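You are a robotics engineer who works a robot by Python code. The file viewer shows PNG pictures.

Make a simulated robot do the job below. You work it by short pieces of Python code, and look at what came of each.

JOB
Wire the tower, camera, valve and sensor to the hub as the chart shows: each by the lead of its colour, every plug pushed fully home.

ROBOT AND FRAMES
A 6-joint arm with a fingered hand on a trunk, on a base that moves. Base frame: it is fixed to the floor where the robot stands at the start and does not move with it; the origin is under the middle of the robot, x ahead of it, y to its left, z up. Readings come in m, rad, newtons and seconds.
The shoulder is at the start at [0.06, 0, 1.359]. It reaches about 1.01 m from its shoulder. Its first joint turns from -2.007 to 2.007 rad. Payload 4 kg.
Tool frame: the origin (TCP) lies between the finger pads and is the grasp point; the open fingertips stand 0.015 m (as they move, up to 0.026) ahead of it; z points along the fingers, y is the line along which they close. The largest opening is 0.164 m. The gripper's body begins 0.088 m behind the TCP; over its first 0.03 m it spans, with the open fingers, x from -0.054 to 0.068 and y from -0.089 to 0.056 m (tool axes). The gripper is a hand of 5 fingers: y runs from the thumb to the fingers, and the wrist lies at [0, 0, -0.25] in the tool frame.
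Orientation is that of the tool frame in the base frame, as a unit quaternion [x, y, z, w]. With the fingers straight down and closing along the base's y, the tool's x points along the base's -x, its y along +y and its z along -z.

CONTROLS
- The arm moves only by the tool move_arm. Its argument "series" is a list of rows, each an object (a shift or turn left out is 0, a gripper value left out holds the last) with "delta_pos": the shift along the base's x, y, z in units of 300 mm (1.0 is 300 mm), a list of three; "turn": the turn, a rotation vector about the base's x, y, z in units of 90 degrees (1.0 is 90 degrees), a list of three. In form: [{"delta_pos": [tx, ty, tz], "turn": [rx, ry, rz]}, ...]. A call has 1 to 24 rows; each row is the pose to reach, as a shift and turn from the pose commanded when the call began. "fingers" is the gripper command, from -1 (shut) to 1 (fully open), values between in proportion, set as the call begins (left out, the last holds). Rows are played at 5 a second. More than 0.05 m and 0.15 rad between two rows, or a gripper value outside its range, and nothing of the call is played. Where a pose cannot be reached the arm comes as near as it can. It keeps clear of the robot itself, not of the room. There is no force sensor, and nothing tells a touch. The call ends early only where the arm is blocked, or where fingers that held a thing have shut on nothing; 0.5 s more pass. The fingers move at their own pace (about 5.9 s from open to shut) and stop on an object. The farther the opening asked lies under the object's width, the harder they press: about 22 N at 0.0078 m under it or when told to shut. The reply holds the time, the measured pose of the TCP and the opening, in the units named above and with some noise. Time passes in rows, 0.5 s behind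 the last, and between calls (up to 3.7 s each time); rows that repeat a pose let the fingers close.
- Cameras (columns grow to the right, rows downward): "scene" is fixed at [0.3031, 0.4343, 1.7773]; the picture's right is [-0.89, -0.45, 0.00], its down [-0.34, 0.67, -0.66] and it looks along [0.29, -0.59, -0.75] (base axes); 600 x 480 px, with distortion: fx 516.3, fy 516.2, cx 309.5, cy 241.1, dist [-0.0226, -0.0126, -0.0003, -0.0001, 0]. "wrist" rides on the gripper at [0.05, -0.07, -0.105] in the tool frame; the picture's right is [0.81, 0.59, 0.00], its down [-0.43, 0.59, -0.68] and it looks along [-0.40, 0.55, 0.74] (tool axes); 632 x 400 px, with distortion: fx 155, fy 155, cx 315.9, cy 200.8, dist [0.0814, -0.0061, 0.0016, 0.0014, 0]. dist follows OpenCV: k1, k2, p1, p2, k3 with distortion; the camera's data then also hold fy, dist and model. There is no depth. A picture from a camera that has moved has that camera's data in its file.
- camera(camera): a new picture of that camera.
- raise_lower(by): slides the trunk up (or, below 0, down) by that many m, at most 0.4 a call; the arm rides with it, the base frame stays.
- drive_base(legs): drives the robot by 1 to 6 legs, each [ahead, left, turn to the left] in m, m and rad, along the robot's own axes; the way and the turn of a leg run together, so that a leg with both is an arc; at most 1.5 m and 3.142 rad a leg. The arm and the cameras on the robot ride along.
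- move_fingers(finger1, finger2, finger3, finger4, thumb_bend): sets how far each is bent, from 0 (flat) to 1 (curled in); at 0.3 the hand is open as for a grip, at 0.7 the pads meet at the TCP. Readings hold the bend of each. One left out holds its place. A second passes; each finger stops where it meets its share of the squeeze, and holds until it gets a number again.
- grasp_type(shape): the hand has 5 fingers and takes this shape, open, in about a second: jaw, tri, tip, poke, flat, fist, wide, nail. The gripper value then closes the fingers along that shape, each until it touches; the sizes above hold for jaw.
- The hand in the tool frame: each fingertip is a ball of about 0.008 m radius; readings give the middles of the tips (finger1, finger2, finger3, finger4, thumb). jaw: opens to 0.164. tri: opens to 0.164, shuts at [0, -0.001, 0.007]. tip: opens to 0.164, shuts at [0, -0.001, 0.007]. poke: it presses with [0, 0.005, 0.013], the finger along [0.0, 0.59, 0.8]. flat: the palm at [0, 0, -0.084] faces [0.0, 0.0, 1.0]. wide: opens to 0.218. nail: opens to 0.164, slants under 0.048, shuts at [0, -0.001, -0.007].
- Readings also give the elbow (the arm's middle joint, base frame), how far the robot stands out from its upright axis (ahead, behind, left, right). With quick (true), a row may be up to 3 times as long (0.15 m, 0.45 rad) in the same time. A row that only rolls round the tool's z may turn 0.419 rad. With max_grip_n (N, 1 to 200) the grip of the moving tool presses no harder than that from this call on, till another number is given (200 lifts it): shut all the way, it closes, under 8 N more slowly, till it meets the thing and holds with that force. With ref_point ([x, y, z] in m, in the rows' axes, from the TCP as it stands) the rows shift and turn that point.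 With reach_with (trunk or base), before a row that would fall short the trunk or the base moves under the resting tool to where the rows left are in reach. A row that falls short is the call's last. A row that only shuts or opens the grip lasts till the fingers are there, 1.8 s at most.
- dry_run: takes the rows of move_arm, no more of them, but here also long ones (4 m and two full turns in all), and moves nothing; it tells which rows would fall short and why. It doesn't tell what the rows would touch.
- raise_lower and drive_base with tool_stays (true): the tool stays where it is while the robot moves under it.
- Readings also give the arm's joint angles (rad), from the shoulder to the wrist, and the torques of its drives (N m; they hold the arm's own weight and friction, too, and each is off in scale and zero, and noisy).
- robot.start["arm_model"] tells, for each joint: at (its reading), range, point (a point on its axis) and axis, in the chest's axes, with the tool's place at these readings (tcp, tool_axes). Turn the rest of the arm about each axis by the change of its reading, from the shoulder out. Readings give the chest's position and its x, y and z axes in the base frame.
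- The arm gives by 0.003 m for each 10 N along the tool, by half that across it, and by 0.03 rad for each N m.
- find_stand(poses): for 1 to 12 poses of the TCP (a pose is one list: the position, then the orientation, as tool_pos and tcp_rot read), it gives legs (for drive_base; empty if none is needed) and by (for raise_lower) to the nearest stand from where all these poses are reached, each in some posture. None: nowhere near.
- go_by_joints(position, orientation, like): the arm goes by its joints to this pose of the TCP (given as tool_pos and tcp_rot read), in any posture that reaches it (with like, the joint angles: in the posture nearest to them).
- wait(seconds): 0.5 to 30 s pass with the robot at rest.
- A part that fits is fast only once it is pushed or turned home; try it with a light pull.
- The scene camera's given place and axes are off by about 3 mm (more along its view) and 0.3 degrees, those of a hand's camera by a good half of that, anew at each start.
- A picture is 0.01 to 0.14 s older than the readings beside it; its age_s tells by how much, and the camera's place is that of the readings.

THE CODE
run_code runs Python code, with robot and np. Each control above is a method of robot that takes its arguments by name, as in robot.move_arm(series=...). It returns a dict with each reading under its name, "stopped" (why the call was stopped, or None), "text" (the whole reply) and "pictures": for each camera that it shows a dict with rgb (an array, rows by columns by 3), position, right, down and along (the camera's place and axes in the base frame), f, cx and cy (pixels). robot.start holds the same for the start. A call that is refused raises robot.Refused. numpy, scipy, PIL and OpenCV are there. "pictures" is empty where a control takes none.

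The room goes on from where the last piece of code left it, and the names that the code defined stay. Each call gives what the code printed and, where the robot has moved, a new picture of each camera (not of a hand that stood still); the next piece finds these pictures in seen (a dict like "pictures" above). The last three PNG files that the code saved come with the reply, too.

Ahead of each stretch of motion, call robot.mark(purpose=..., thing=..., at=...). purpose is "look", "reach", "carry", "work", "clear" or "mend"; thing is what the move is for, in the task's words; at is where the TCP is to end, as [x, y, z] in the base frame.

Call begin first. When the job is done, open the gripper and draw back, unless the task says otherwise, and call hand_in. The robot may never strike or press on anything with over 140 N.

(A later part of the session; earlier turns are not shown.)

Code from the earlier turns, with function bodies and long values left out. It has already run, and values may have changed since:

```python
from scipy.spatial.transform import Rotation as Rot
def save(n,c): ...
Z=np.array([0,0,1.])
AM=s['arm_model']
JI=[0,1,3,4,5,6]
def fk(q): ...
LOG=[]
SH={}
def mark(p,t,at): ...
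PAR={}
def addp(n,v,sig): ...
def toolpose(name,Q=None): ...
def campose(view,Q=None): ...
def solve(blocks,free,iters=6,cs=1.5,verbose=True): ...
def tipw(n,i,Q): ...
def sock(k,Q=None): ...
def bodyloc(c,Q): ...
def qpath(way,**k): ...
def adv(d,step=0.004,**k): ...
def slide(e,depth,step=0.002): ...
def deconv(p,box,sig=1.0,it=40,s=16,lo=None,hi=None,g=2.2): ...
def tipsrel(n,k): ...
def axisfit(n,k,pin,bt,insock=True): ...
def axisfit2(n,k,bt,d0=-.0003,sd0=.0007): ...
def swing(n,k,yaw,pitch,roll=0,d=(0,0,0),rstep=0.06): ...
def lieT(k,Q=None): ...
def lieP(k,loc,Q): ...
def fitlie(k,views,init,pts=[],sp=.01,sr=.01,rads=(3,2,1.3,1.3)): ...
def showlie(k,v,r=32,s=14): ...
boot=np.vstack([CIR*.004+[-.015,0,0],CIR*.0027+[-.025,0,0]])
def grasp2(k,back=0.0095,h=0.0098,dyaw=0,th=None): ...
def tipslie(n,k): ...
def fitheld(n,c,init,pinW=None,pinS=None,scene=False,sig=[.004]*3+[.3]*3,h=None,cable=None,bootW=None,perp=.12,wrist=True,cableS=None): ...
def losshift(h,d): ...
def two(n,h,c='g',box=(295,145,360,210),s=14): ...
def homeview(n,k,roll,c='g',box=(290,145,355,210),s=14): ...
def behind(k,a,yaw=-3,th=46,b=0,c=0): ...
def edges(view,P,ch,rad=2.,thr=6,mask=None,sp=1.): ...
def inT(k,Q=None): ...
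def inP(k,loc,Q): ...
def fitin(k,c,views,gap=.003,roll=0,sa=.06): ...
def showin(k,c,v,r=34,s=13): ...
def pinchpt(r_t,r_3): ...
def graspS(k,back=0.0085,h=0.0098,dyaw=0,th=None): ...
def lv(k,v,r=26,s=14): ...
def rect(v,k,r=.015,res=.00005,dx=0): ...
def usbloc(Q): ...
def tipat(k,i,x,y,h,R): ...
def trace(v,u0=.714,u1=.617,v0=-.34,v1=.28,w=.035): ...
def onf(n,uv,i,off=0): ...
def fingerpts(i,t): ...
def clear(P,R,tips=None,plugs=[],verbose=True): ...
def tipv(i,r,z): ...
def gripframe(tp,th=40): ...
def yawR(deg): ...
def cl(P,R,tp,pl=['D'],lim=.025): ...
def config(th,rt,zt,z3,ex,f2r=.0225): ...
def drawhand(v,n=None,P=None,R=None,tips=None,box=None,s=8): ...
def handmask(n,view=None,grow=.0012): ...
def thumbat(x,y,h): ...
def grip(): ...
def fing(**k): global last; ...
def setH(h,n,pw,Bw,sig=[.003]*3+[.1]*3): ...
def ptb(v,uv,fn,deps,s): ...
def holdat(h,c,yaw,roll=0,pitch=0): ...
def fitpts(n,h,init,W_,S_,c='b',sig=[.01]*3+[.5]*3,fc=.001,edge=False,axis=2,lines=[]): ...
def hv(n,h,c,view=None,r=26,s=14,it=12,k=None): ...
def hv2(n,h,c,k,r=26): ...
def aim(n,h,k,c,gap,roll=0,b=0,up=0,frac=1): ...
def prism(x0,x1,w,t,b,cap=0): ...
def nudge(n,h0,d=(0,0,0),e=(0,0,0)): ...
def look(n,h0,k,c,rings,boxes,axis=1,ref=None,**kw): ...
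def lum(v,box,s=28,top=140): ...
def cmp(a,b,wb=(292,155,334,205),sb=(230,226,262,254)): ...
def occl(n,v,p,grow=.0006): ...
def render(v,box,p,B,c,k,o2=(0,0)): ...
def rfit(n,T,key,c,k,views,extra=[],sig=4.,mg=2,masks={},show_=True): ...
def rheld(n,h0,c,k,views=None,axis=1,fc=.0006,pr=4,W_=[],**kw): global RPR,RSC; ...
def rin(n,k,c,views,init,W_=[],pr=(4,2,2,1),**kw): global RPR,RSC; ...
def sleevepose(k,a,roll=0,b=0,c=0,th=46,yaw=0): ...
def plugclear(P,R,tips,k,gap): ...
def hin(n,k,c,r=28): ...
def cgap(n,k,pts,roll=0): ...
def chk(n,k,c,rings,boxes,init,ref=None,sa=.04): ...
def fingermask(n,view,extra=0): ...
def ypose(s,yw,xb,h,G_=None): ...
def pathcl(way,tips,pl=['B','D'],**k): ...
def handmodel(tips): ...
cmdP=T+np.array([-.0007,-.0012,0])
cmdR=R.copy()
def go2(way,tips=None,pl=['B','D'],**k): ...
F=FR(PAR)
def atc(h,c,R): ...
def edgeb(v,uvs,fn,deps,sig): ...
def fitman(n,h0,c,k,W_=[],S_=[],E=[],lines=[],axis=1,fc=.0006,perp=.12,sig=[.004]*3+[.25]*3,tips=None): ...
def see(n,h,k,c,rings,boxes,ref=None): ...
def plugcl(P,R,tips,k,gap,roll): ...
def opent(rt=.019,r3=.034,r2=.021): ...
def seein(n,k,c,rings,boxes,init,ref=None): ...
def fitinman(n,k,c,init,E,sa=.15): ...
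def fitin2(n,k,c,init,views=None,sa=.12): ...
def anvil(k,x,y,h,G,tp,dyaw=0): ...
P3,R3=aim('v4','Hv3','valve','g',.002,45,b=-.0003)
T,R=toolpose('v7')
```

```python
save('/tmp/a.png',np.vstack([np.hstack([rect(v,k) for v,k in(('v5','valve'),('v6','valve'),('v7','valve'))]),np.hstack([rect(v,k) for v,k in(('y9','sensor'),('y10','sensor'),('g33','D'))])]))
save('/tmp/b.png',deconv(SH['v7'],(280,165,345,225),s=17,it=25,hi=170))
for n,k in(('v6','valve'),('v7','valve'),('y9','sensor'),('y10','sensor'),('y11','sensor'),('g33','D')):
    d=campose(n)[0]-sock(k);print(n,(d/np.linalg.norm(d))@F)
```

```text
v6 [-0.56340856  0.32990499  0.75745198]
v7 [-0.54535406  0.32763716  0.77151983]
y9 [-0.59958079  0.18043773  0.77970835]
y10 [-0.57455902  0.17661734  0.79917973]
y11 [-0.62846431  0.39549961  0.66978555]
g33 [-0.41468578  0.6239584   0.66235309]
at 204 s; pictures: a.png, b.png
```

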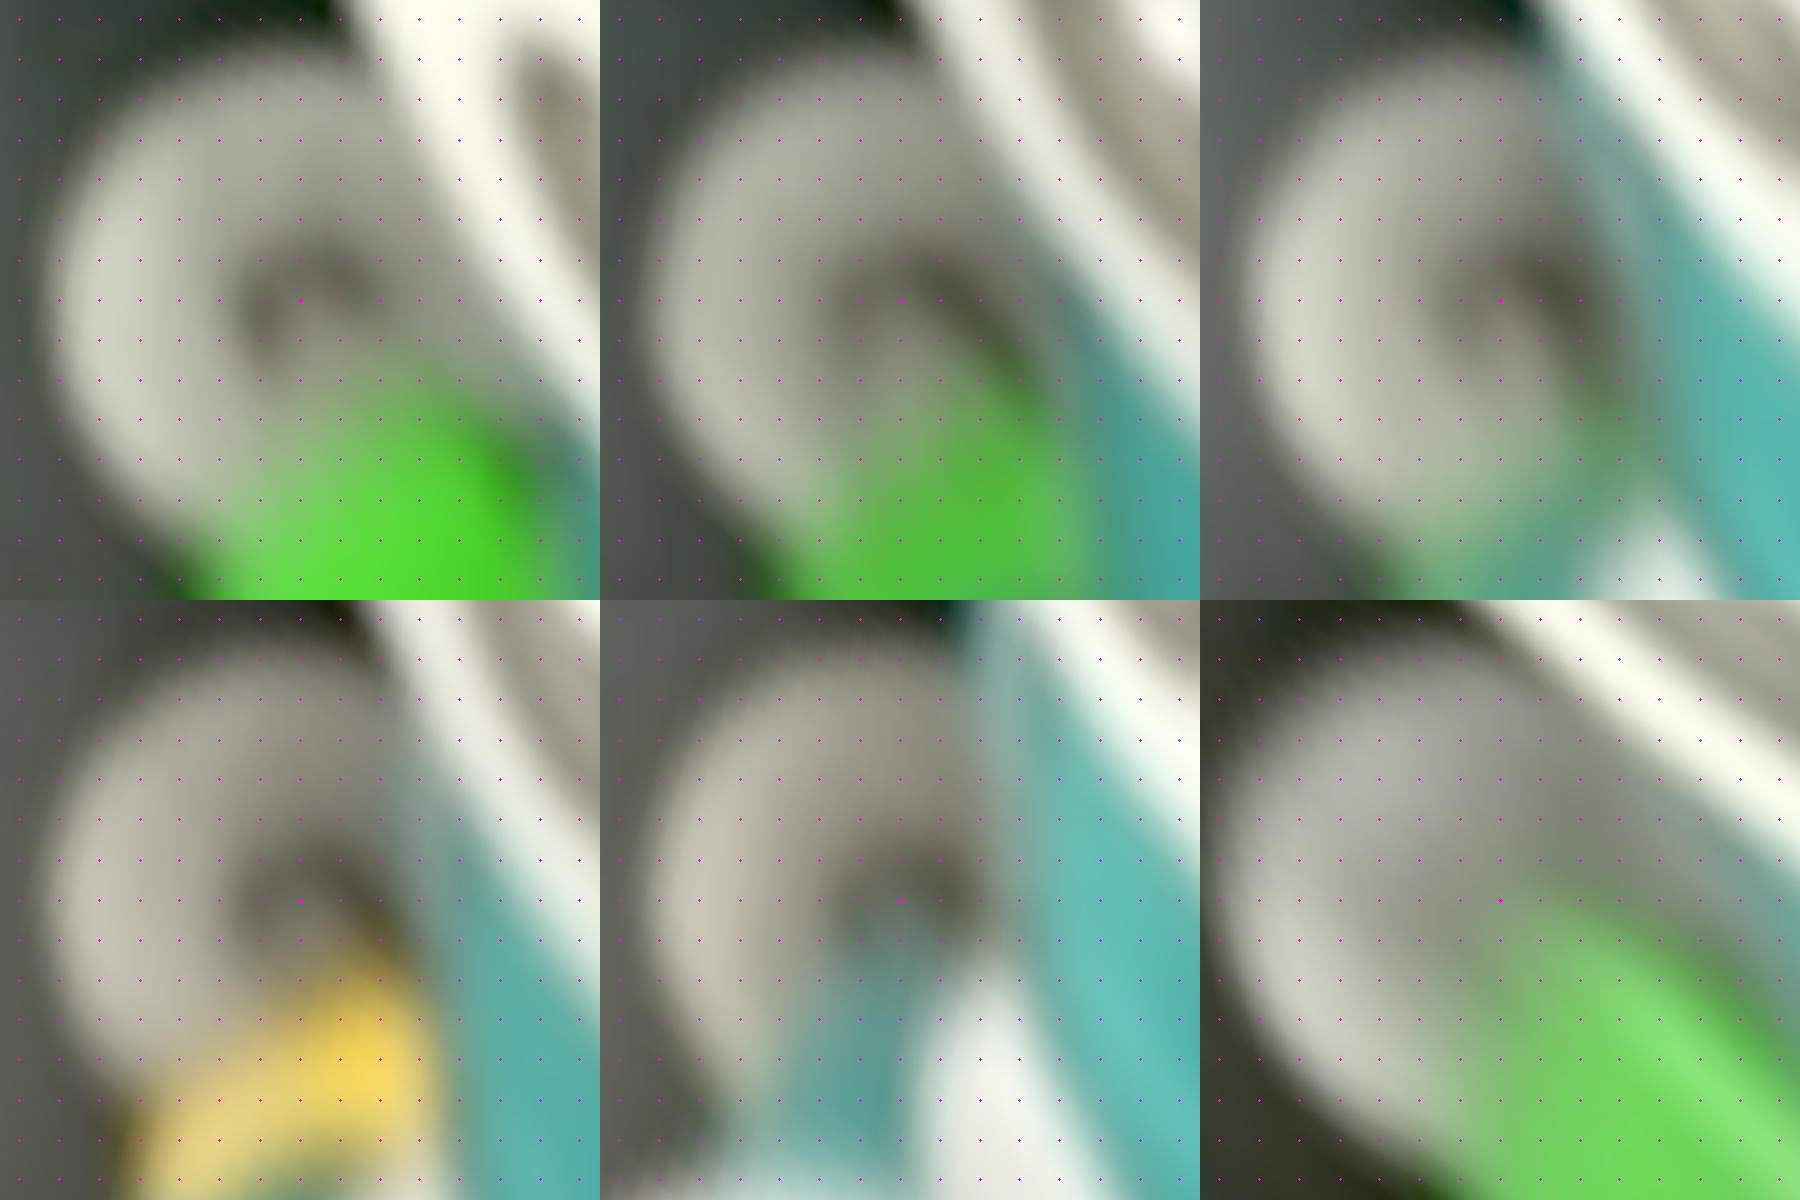

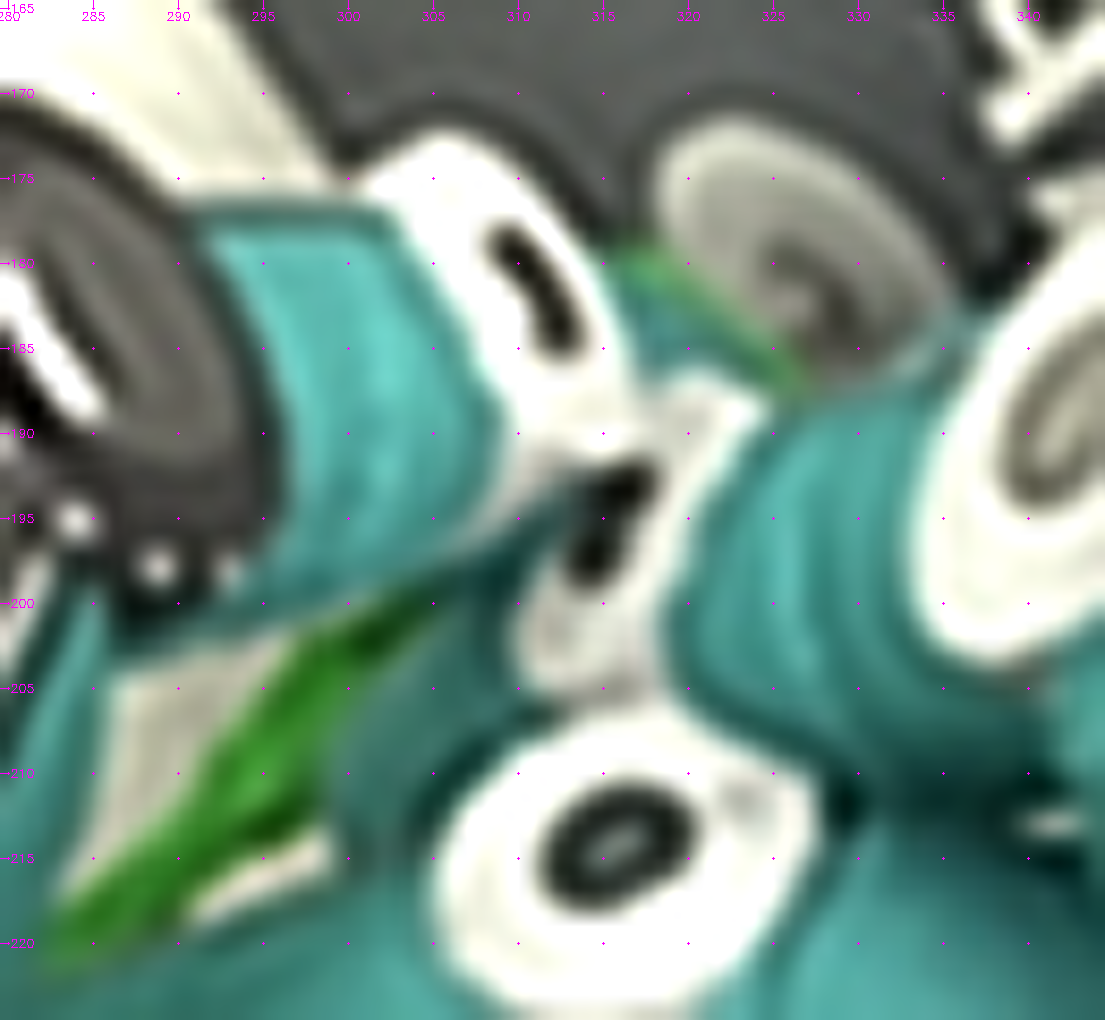

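```python
T,R=toolpose('v7');tp=np.array(last['fingertips']);mid=T+R@((tp[2]+tp[4])/2);ax=R@(tp[4]-tp[2]);ax/=np.linalg.norm(ax)
PAR['Ivalve']=np.r_[.0084,np.radians([-2.5,-2,52])]
pI,BI=inT('valve')
for a in(0,5,10,14,18):
    Q_=Rot.from_rotvec(-ax*np.radians(a)).as_matrix();P_=mid+Q_@(T-mid);R_=Q_@R
    t=(P_+tp@R_.T-pI)@BI*1e3;d=np.maximum(np.abs(t[0])-[15,7.6,7.6],0)
    print(a,t[[0,1,2,4]].round(1).tolist(),np.linalg.norm(d).round(1),cl(P_,R_,tp,['sensor','D']))
Q_=Rot.from_rotvec(-ax*np.radians(14)).as_matrix();P4=cmdP+(mid+Q_@(T-mid)-T);R4=Q_@cmdR
qpath([(P4,R4),(P4+F[:,0]*.004,R4)],step=.002,rstep=.05)
```

```text
0 [[-18.3, 8.4, 12.8], [14.6, 10.5, 17.3], [0.5, -16.0, 2.6], [-1.9, 14.0, 6.1]] 6.2 {'valve': (2.1, 'f2'), 'valvetop': (14.3, 'f2')}
5 [[-18.9, 8.5, 11.3], [13.6, 10.2, 18.6], [0.5, -16.0, 2.6], [-1.9, 14.0, 6.1]] 5.4 {'valve': (3.8, 'f2'), 'valvetop': (17.0, 'f2')}
10 [[-19.3, 8.7, 9.8], [12.4, 10.0, 19.9], [0.5, -16.0, 2.6], [-1.9, 14.0, 6.1]] 5.0 {'valve': (5.0, 'f2'), 'valvetop': (19.9, 'f2')}
14 [[-19.6, 8.8, 8.5], [11.4, 9.8, 20.8], [0.5, -16.0, 2.6], [-1.9, 14.0, 6.1]] 4.8 {'valve': (6.1, 'f2'), 'valvetop': (22.4, 'f2')}
18 [[-19.7, 8.9, 7.3], [10.3, 9.6, 21.7], [0.5, -16.0, 2.6], [-1.9, 14.0, 6.1]] 4.9 {'valve': (7.2, 'f2'), 'valvetop': (24.7, 'f2')}
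7 rows min [ 0.87  0.32  0.    1.64  1.1   0.57 -0.09] max [0.91 0.39 0.   1.8  1.43 0.77 0.1 ] maxstep 0.09 err 0.0
at 204 s; pictures: none, as the robot has not moved
```

```python
go2([(P4-F[:,0]*.0007,R4),(P4+F[:,0]*.003,R4)],step=.0014,rstep=.05)
seein('v8','valve','g',['valve','sensor'],['valve','hub'],[6,-2,0,50],'v4')
fitin2('v8','valve','g',[6,-2,0,50],['v8'],.03)
T,R=toolpose('v8');print(cl(T,R,last['fingertips']))
```

```text
8 rows min [ 0.87  0.32  0.    1.64  1.1   0.57 -0.1 ] max [0.91 0.39 0.   1.8  1.43 0.77 0.1 ] maxstep 0.1 err 0.0
 rows 8 err mm uvz [-2.5 -1.   0.3] mrad [-0.1  5.8 -7.3]
bend [0.84, 0.64, 0.57, 1.0, 0.78] f3 [-19.8  20.8  13.8] r28.7 th [-0.3  3.5 -2. ] d30.5
v8 tips rel. socket f1,f2,f3,th [[-42.9, 1.1, 11.8], [-10.5, -10.5, 19.7], [-20.7, -10.2, -12.1], [-24.5, 4.3, 14.4]] mid [-22.6  -3.    1.2]
force [ 8.3 -0.1 -0.7]
pinch pt [-18.4   9.2   7.7]
valve gap mm 6.0 +- 5.0 yaw,pitch,roll [-2.  0. 50.] [ 1.7  1.7 17.2] sleeve [-43.    1.6   0. ]
{'valve': (3.1, 'f2'), 'valvetop': (20.0, 'f2')}
at 206 s; pictures: scene, wrist, a.png
```

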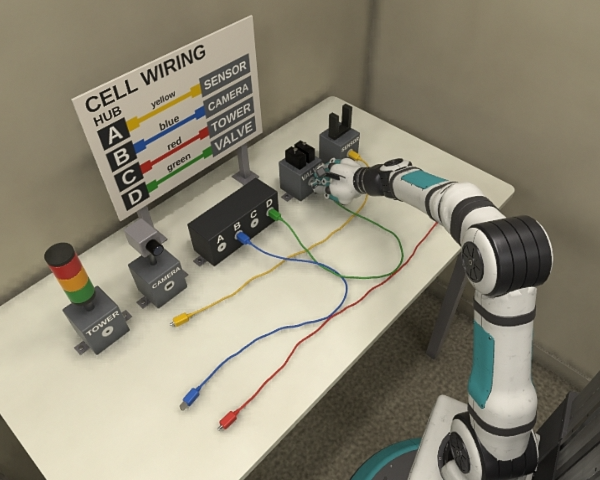

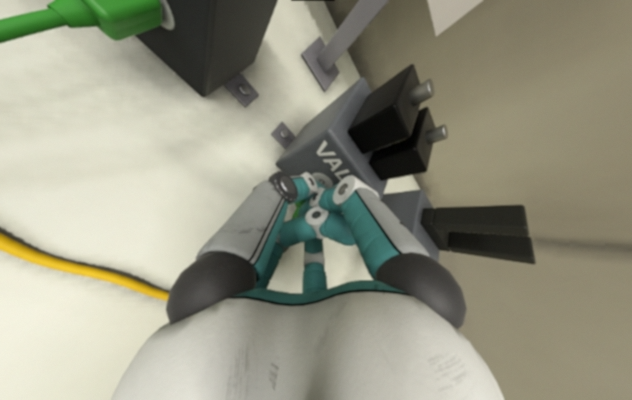

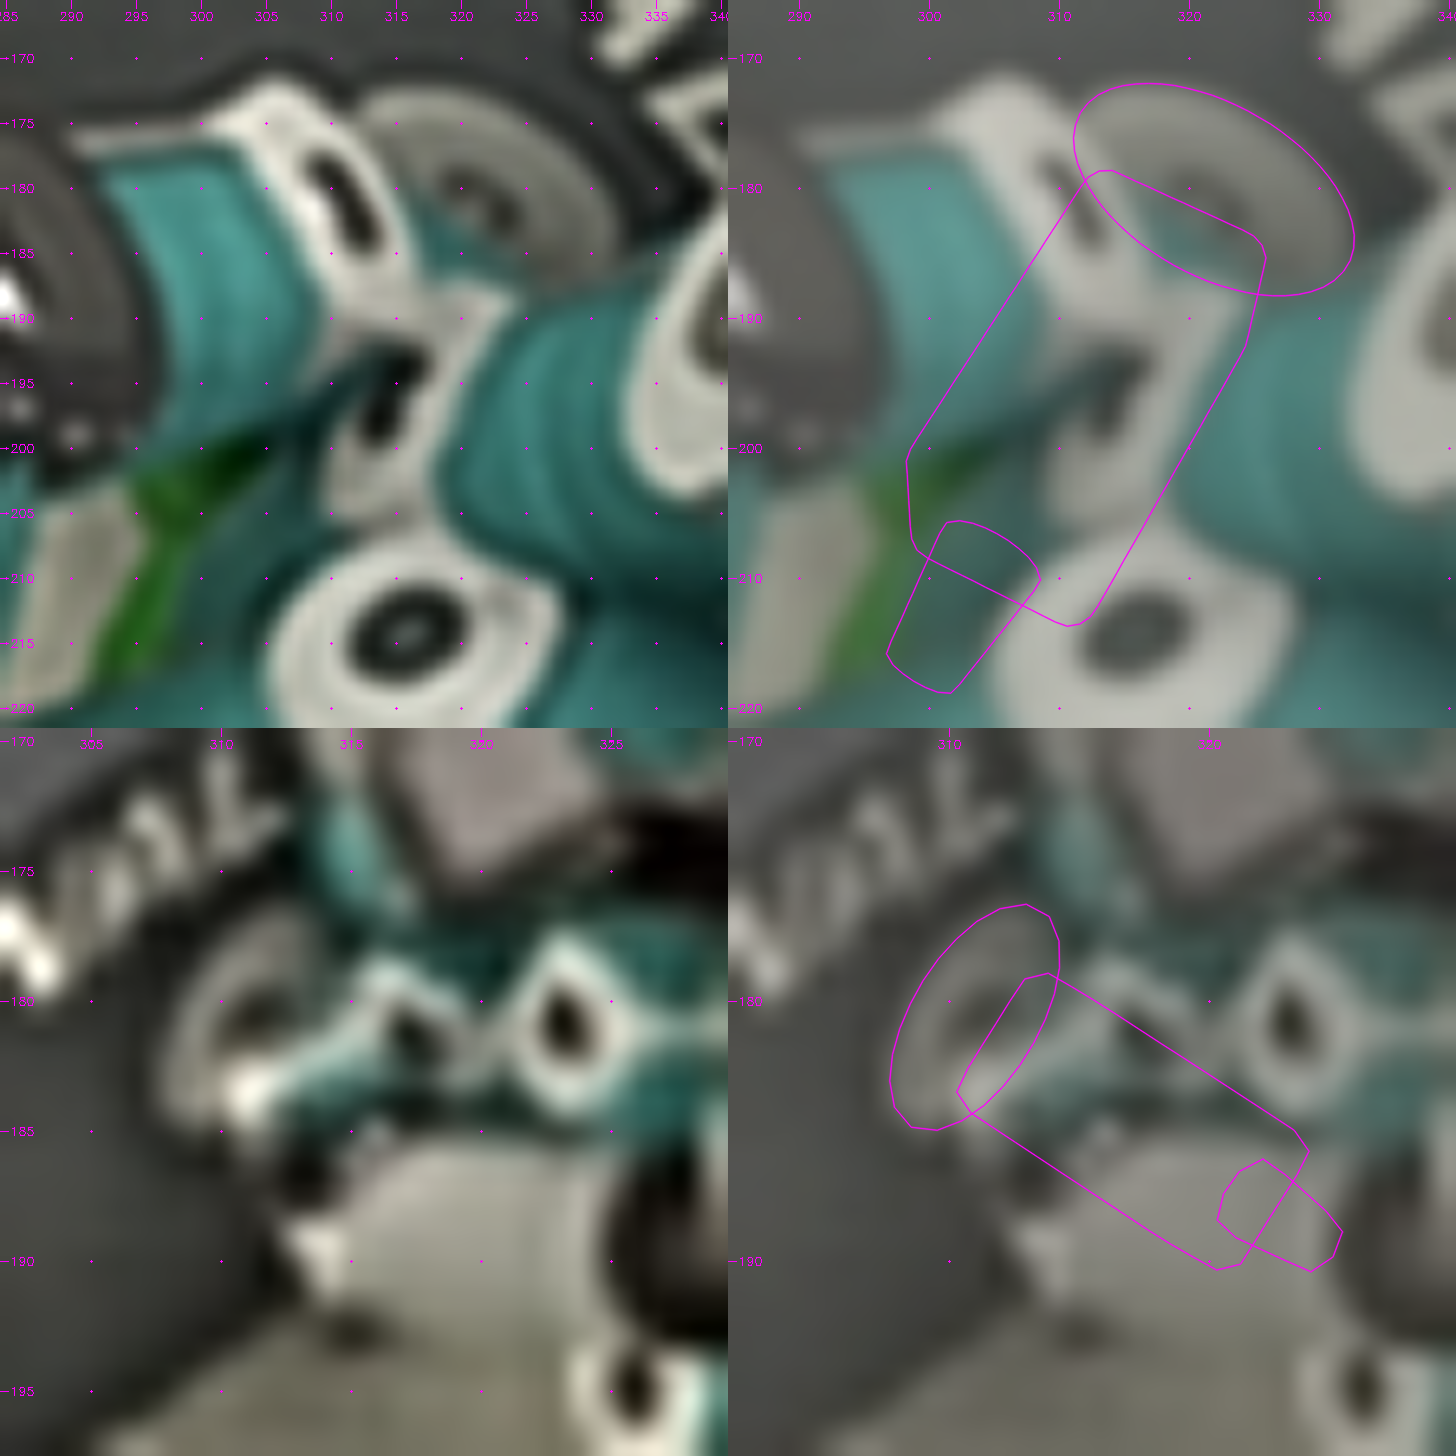

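```python
def linkR(q):
    R=np.eye(3);A=[];Rs=[]
    for i in JI:
        a=np.array(AM['axis'][i]);a=a/np.linalg.norm(a);A.append(R@a);R=R@Rot.from_rotvec(a*(q[i]-AM['at'][i])).as_matrix();Rs.append(R)
    return A,Rs
def greg(q):
    A,Rs=linkR(q);return [np.r_[np.concatenate([np.cross(Z,A[i])@Rs[j] for j in range(i,6)]),1] for i in range(6)]
def fitgrav():
    global GW
    L=[r for r in LOG if 'joint torques' in r];Y=[greg(r['joint angles']) for r in L];Tq=np.array([r['joint torques'] for r in L])[:,JI];GW=[];sds=[]
    for i in range(6):
        X=np.array([y[i] for y in Y]);w=np.ones(len(X))
        for it in range(15):
            c=np.linalg.solve(X.T@(X*w[:,None])+1e-6*np.eye(X.shape[1]),X.T@(w*Tq[:,i]));r=Tq[:,i]-X@c;s=np.median(np.abs(r))*1.5;w=1/(1+(r/(1.5*s))**2)
        GW.append(c);sds.append(s)
    print(len(L),np.round(sds,3));return np.array(sds)
GS=fitgrav()
def force2(r):
    q=np.array(r['joint angles']);p,R,_=fk(q);J=[]
    for i in JI:
        q2=q.copy();q2[i]+=1e-5;J.append((fk(q2)[0]-p)/1e-5)
    dt=np.array(r['joint torques'])[JI]-[y@c for y,c in zip(greg(q),GW)];w=1/GS
    return (np.linalg.lstsq(np.array(J)*w[:,None],dt*w,rcond=None)[0]@F).round(1)
for n in('g30','g31','g32','g33','g34','b14','b15','b16','b17','b18','b19','y8','y9','y10','y11','y12','y13','y14','v4','v5','v6','v7','v8'): print(n,force2(SH[n]['r']))
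save('/tmp/b.png',deconv(SH['v8'],(280,165,345,228),s=17,it=25,hi=170))
save('/tmp/a.png',np.hstack([rect(v,k) for v,k in(('v7','valve'),('v8','valve'))]))
```

```text
130 [0.504 0.593 0.405 0.095 0.115 0.045]
g30 [ 0.4 -0.3 -0.4]
g31 [ 7.2 -0.8 -0.6]
g32 [11.1 -1.8 -2.2]
g33 [-0.2  0.2 -0.1]
g34 [-0.7 -0.1  0.5]
b14 [-1.4 -0.1  0.2]
b15 [3.3 0.3 1. ]
b16 [ 5.2  0.6 -0.5]
b17 [10.2  1.6 -0.2]
b18 [ 1.8 -1.2 -1.5]
b19 [-1.2 -0.  -0.2]
y8 [ 0.3 -0.  -0.4]
y9 [ 1.1 -0.6 -0.2]
y10 [ 4.8 -0.5 -0.8]
y11 [-0.9 -0.2  0.4]
y12 [0.6 0.1 1. ]
y13 [12.8  0.8  0.1]
y14 [-1.9  0.1 -1. ]
v4 [-0.9  0.1  0.6]
v5 [1.4 0.2 0. ]
v6 [1.9 0.1 0.6]
v7 [ 5.1  0.8 -0.3]
v8 [ 5.6 -0.1  0.4]
at 206 s; pictures: b.png, a.png
```

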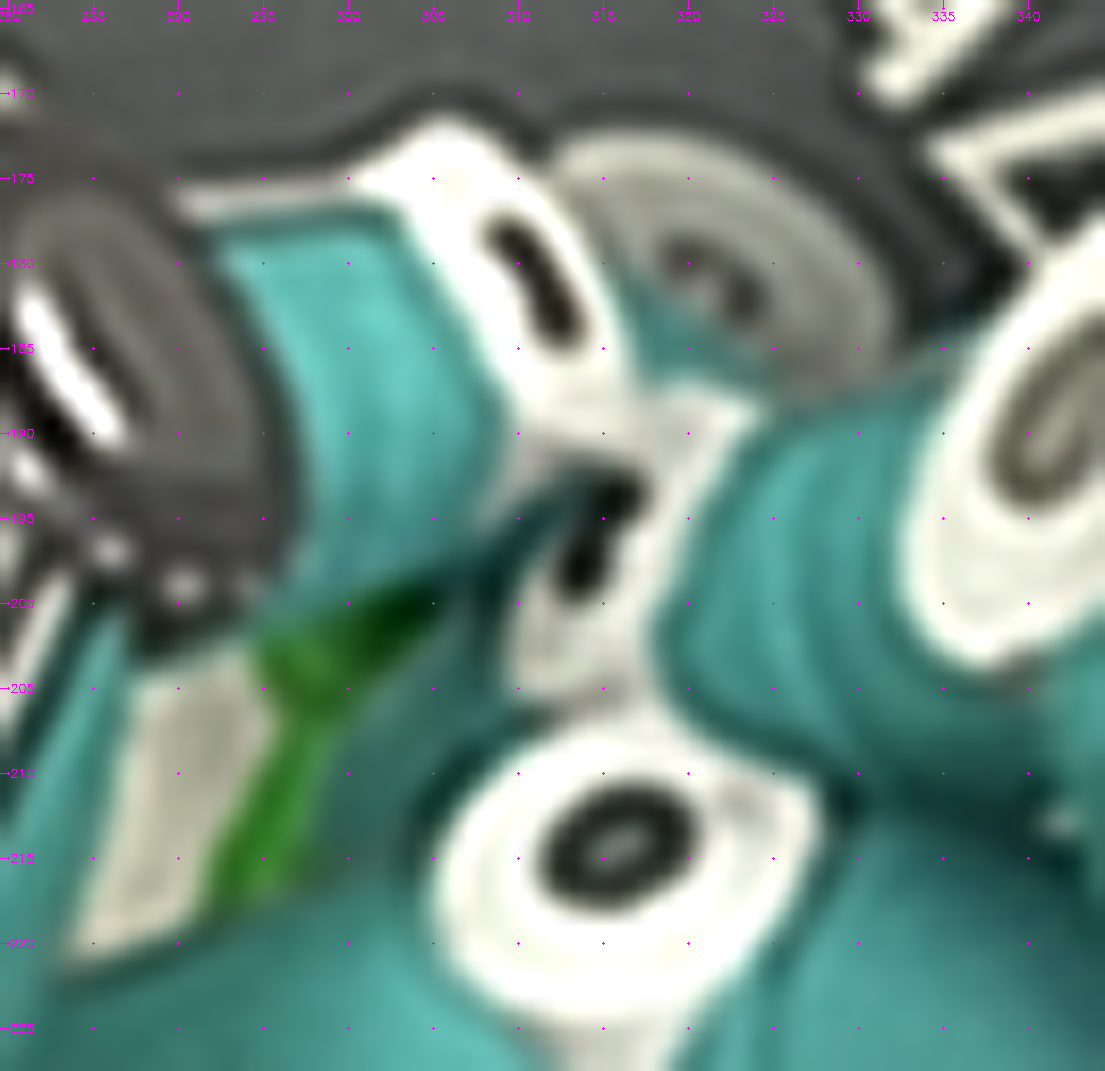

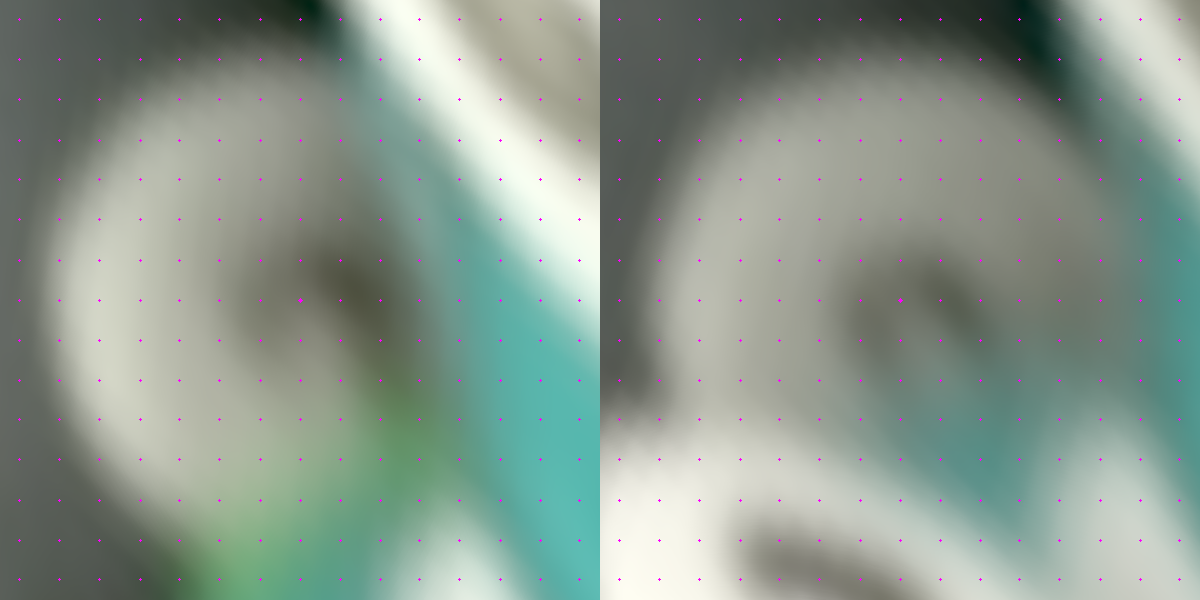

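```python
def fitinman(n,k,c,init,E,sa=.15,pinch=None,axis=1,sr=.12):
    key='I'+k;addp(key,[init[0]/1e3]+list(np.radians(init[1:])),[.004,sa,sa,sr]);B0=[]
    for v,part,uvs,s in E:
        loc={'body':bodyloc(c,PAR),'boot':boot}[part];B0.append(edgeb(n+v,uvs,lambda Q,loc=loc:inP(k,loc,Q),[key],s))
    tw=np.array([tipw(n,i,PAR) for i in range(5)])
    if pinch:
        def fc(Q): p,B=inT(k,Q);return np.array([((tw[2]+tw[4])/2-p)@B[:,axis]/pinch])
        B0.append((fc,[key]))
    sd=solve(B0,[key],10,cs=3.,verbose=False)[key];d=PAR[key];p,B=inT(k)
    print(k,'gap',(d[0]*1e3).round(2),'+-',(sd[0]*1e3).round(2),'yaw,pitch,roll',np.degrees(d[1:]).round(1),np.degrees(sd[1:]).round(1),'sleeve',((inP(k,np.array([-.022,0,0]),PAR)-sock(k))@F*1e3).round(1),[b[0](PAR).round(1).tolist() for b in B0]);hin(n,k,c)
    print(' tips in plug',((tw[[0,1,2,4]]-p)@B*1e3).round(1).tolist())
fitinman('v7','valve','g',[8,-3,0,52],[('','body',[(317.5,179.2),(320.5,180.8),(324,184),(327,187.3),(296.3,202.3)],.4),('','boot',[(294.3,205.3),(291.3,210.3),(296.5,213.3)],.5)],pinch=.0007)
fitinman('v8','valve','g',[8,-6,0,52],[('','body',[(294.1,202.6),(294.8,204.8),(296,206.5)],.4),('','boot',[(295.2,208.3),(293.2,212.5),(291.3,216.5)],.5)],pinch=.0007)
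```

```text
valve gap 8.03 +- 0.34 yaw,pitch,roll [-1.5 -4.9 48.6] [0.6 1.5 4.2] sleeve [-44.8   1.2  -4. ] [[-0.7, 0.6, -0.1, -0.8, -0.1], [0.8, -1.0, 0.4], [0.0]]
 tips in plug [[-18.0, 9.8, 14.2], [15.1, 10.0, 18.0], [-0.6, -14.9, 2.2], [-1.4, 14.9, 7.5]]
valve gap 7.27 +- 0.38 yaw,pitch,roll [-3.7 -7.8 46.1] [0.8 1.6 3.9] sleeve [-43.8   2.9  -6.3] [[-0.2, 0.0, -1.3], [0.5, -0.2, 1.5], [0.1]]
 tips in plug [[-18.6, 11.6, 13.6], [15.2, 7.4, 22.8], [0.9, -14.6, 2.2], [-0.2, 14.7, 10.6]]
at 206 s; pictures: a.png
```

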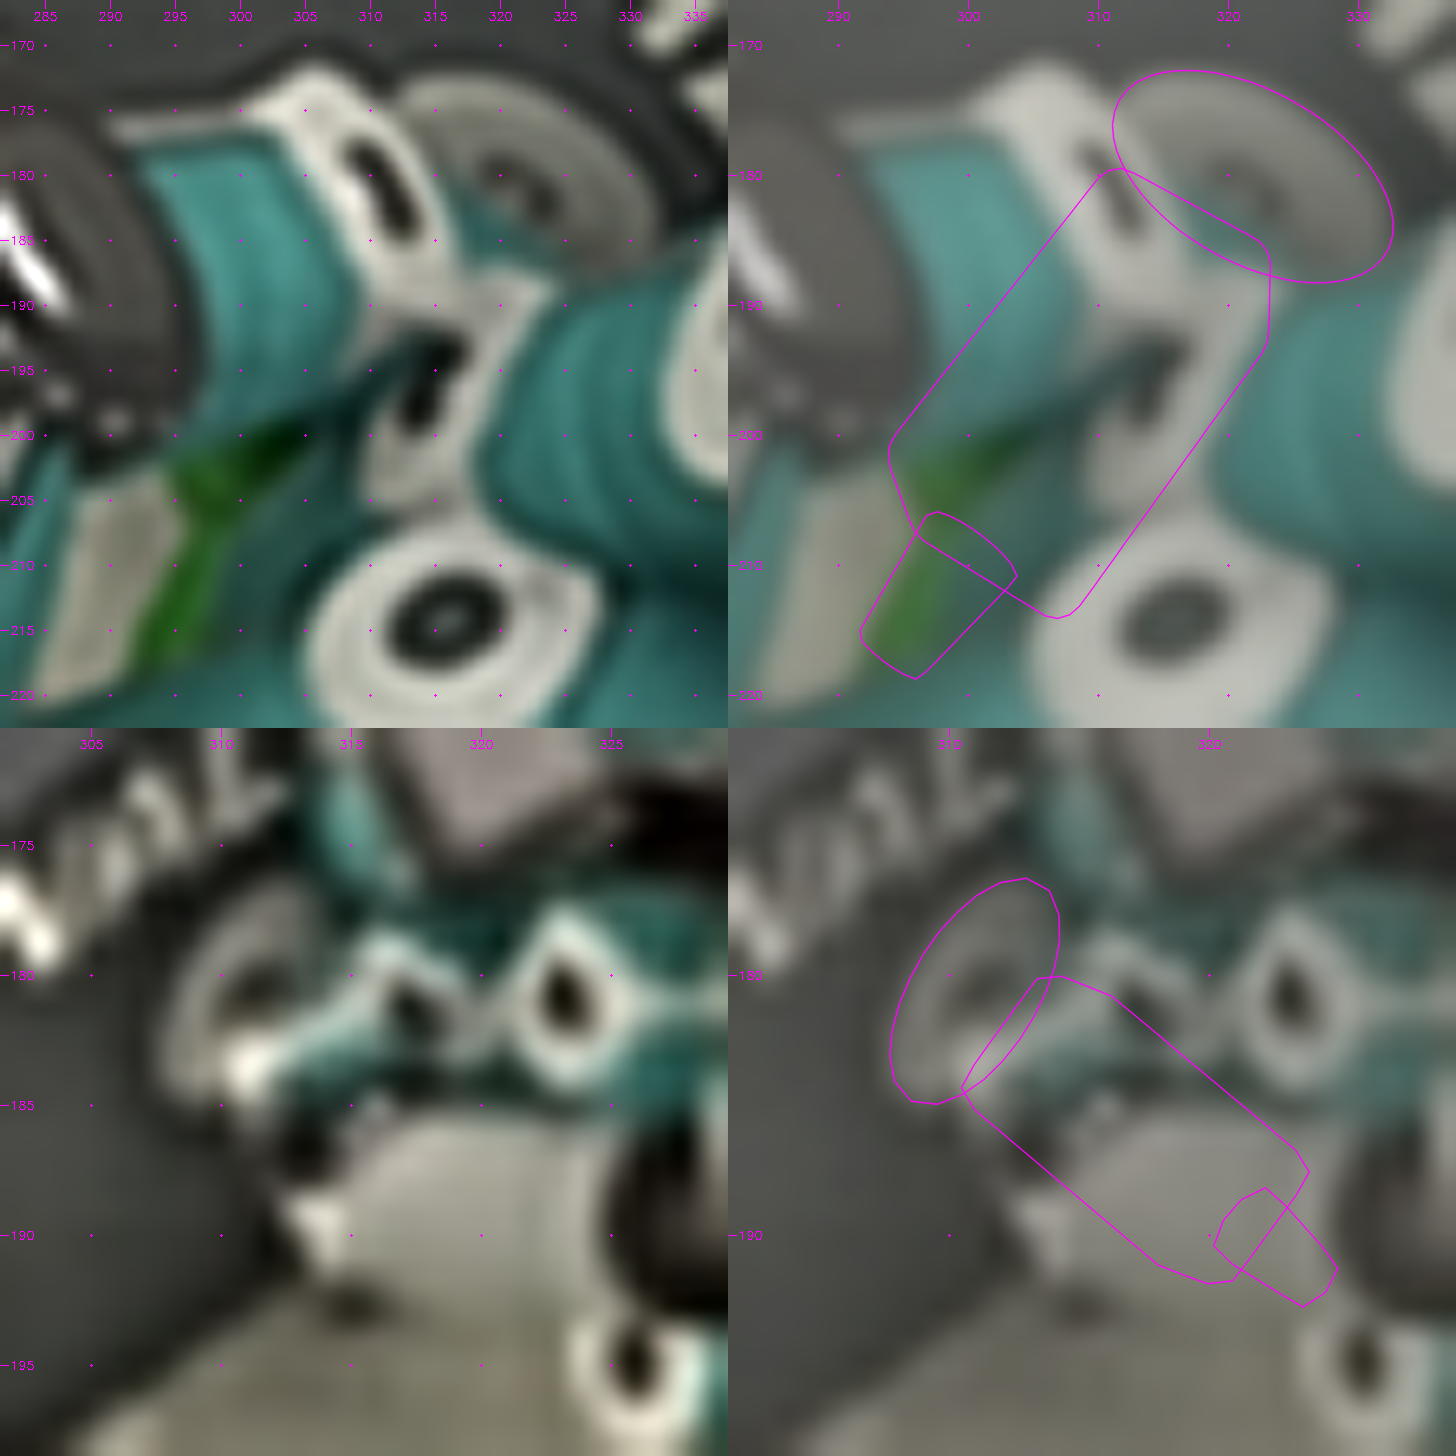

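```python
P0=cmdP.copy()
go2([(P0+F@[.0008,-.0008,.002],cmdR),(P0+F@[.0037,-.0008,.002],cmdR)],step=.0012)
seein('v9','valve','g',['valve','sensor'],['valve','hub'],[6,-2,-4,48]);print(force2(last))
T,R=toolpose('v9');print(cl(T,R,last['fingertips']))
save('/tmp/b.png',deconv(SH['v9'],(280,165,345,228),s=17,it=25,hi=170))
```

```text
5 rows min [ 0.87  0.33  0.    1.77  1.41  0.57 -0.08] max [ 0.87  0.34  0.    1.78  1.41  0.58 -0.07] maxstep 0.01 err 0.0
 rows 5 err mm uvz [-4.6 -0.8 -0.3] mrad [  2.1   7.5 -10.8]
bend [0.85, 0.64, 0.57, 1.0, 0.79] f3 [-19.8  20.8  13.8] r28.7 th [-0.3  3.5 -2. ] d30.5
v9 tips rel. socket f1,f2,f3,th [[-42.5, 0.7, 12.9], [-8.6, -11.7, 21.5], [-18.8, -11.4, -10.3], [-22.5, 3.2, 16.3]] mid [-20.7  -4.1   3. ]
pinch pt [-16.4   8.1   9.5]
[10.2 -0.4  0.8]
{'valve': (1.2, 'f2'), 'valvetop': (17.7, 'f2')}
at 208 s; pictures: scene, wrist, a.png, b.png
```

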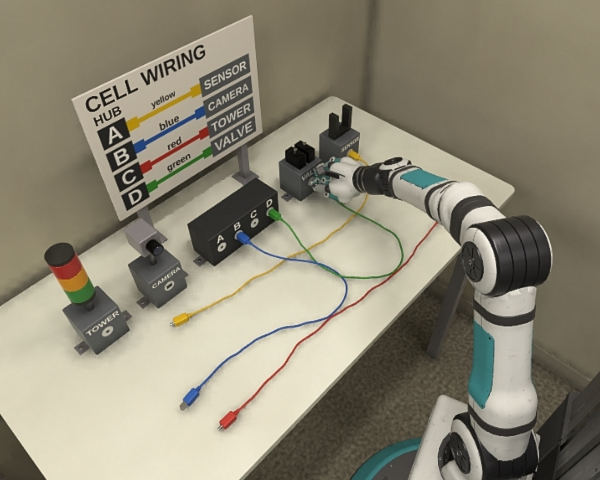

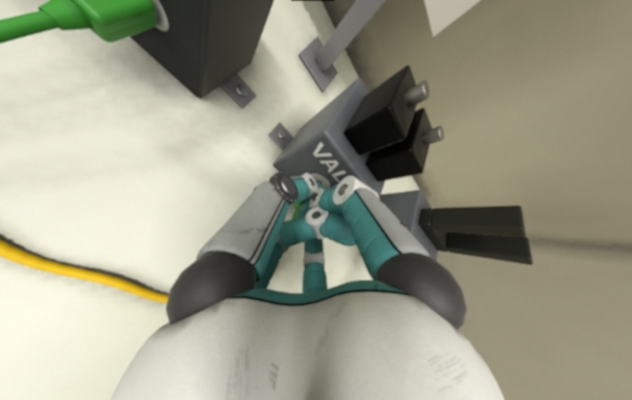

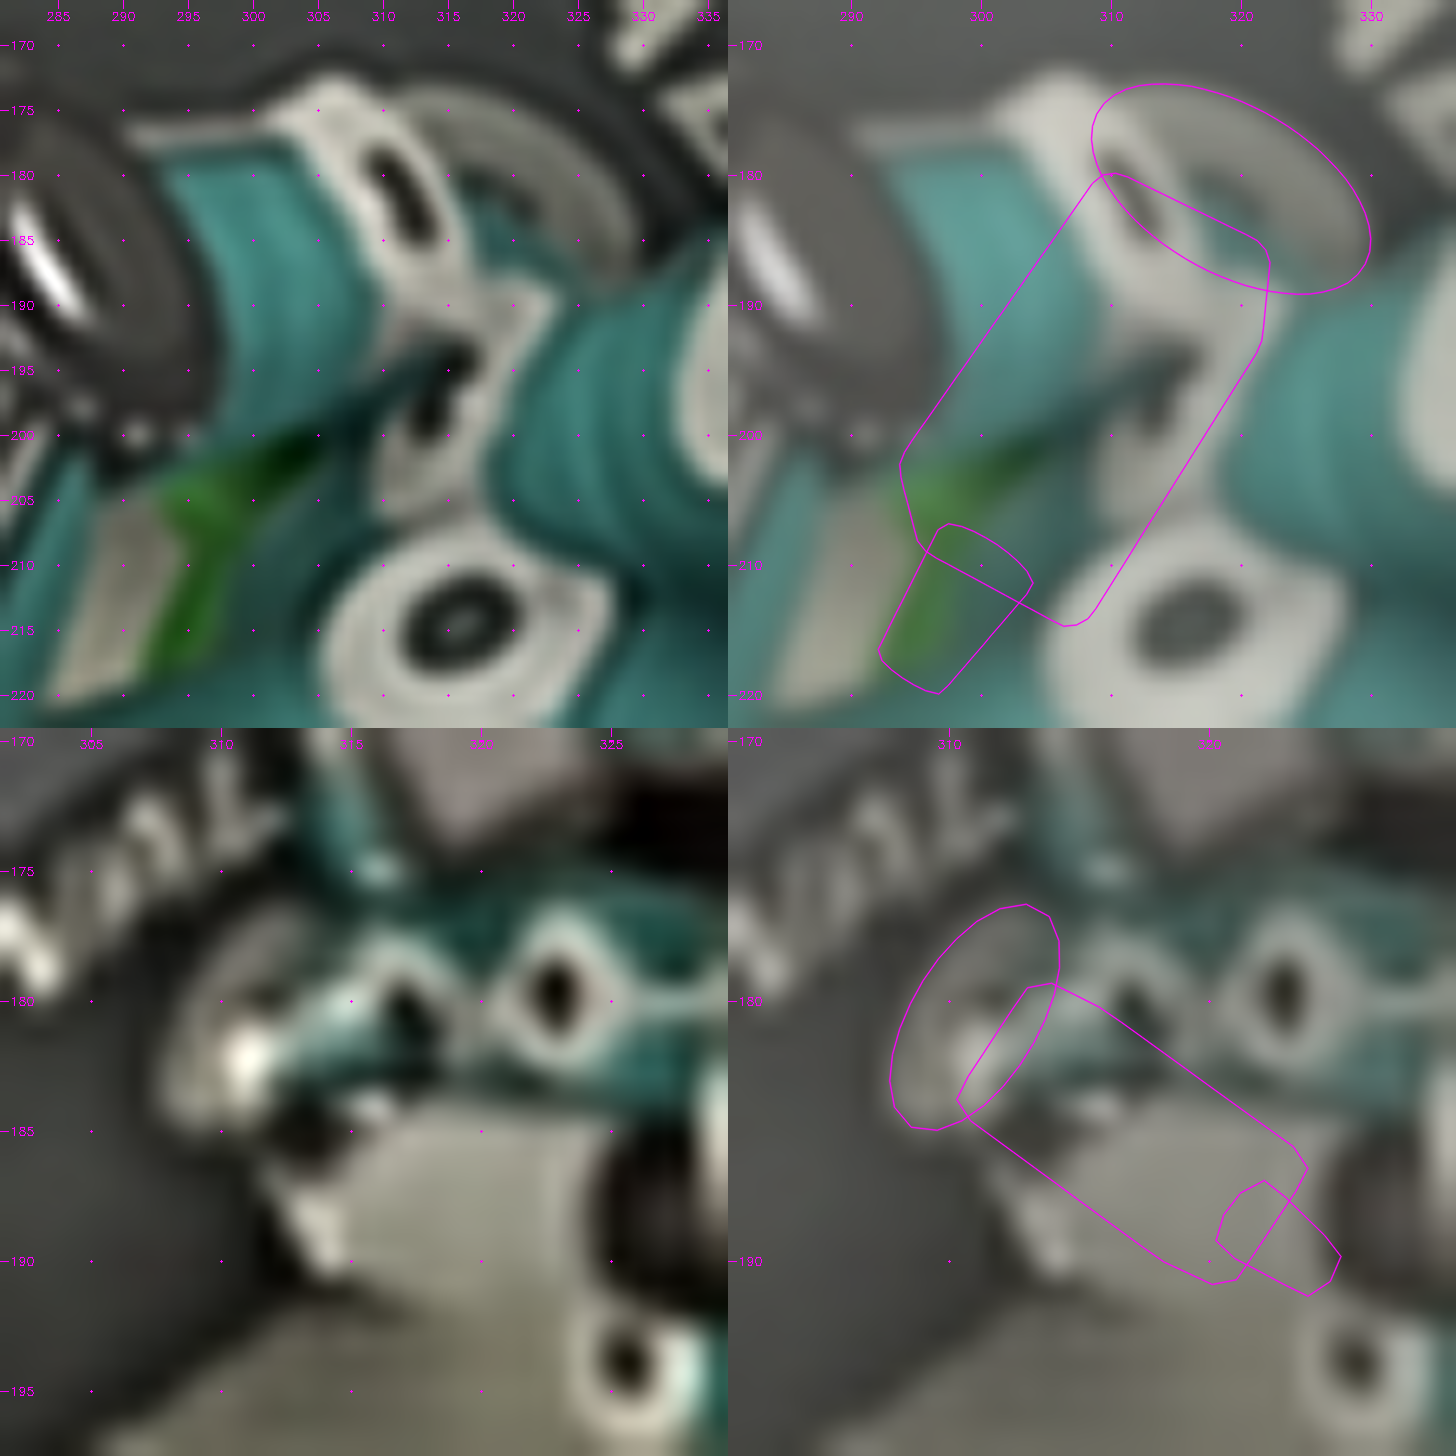

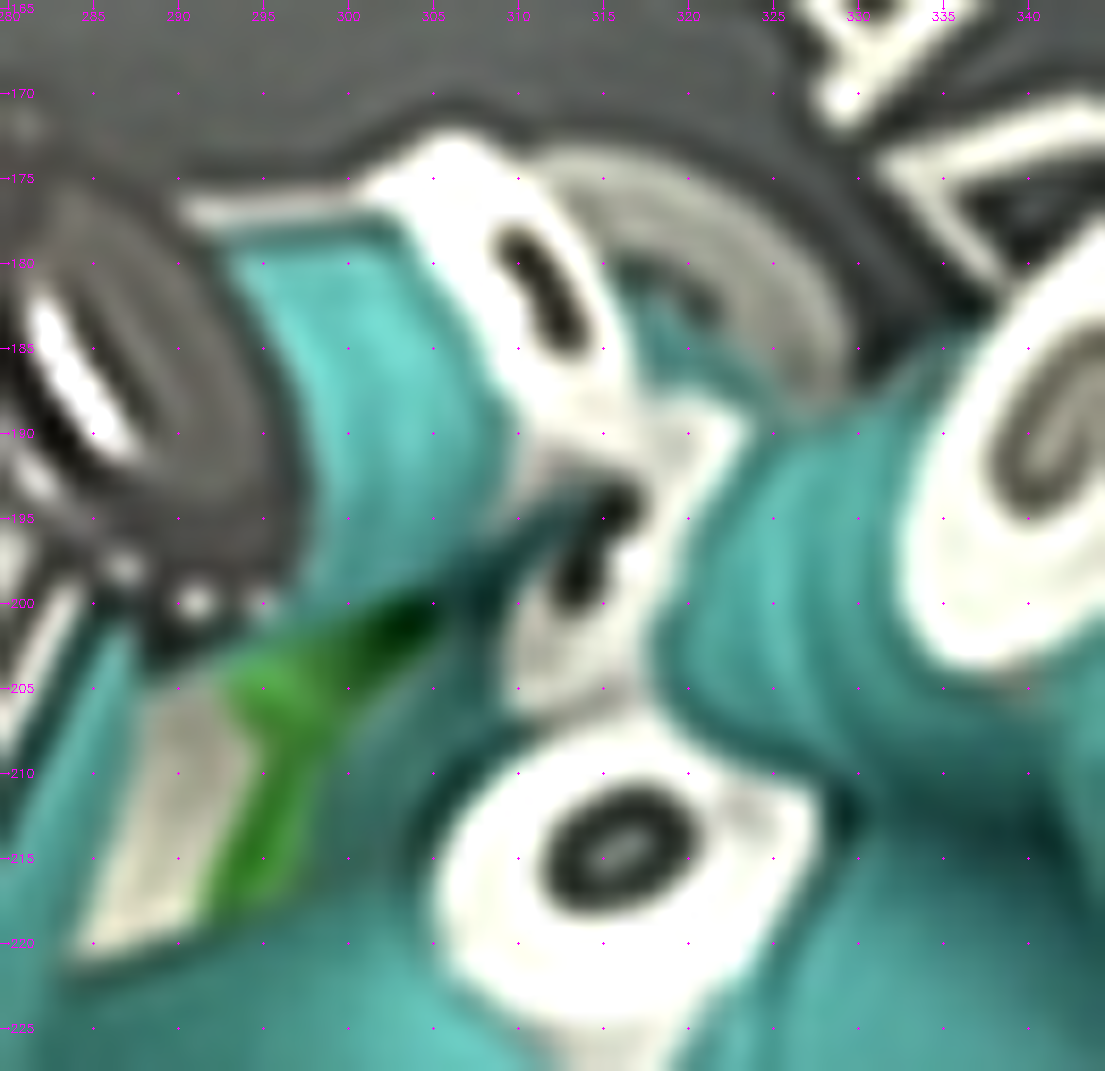

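```python
fitinman('v9','valve','g',[7,-3,-4,46],[('','body',[(292.3,204.8),(293.2,206.6),(294.5,208)],.4),('','boot',[(294.3,209.7),(292.8,213.5),(291.3,217)],.5)],pinch=.0007)
for n,k,c,ro in(('g33','D','g',0),('g34','D','g',0),('g43','D','g',0),('b19','B','b',0)):
    tipsrel(n,k)
print(PAR['ID'],PAR['IB'])
```

```text
valve gap 6.96 +- 0.42 yaw,pitch,roll [-1.5 -6.5 41.1] [0.9 1.9 4.4] sleeve [-43.6   1.2  -5.2] [[0.3, 0.4, -0.7], [0.8, -0.0, -0.6], [0.1]]
 tips in plug [[-18.8, 11.4, 13.7], [16.1, 5.8, 24.9], [2.4, -14.1, 1.9], [1.4, 14.4, 12.6]]
g33 tips rel. socket f1,f2,f3,th [[-41.6, 6.1, 13.3], [-11.0, -3.0, 17.9], [-32.7, -28.4, -7.2], [-21.2, 31.6, 1.9]] mid [-26.9   1.6  -2.7]
g34 tips rel. socket f1,f2,f3,th [[-65.4, -5.0, 7.3], [-30.0, -14.9, 15.7], [-47.5, -14.6, -4.0], [-47.5, 14.5, -1.6]] mid [-47.5  -0.   -2.8]
g43 tips rel. socket f1,f2,f3,th [[-56.4, -4.4, 7.2], [-19.9, -15.5, 16.0], [-42.2, -21.8, -5.8], [-39.7, 25.2, -4.6]] mid [-41.    1.7  -5.2]
b19 tips rel. socket f1,f2,f3,th [[-62.5, -12.8, -0.0], [-28.6, -24.6, 2.1], [-49.4, -26.8, -24.8], [-48.3, 13.0, 4.0]] mid [-48.9  -6.9 -10.4]
[0.00106532 0.0241333  0.00460172 0.3619455 ] [ 0.00193976  0.00647818 -0.0060464  -0.07263717]
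at 208 s; pictures: a.png
```

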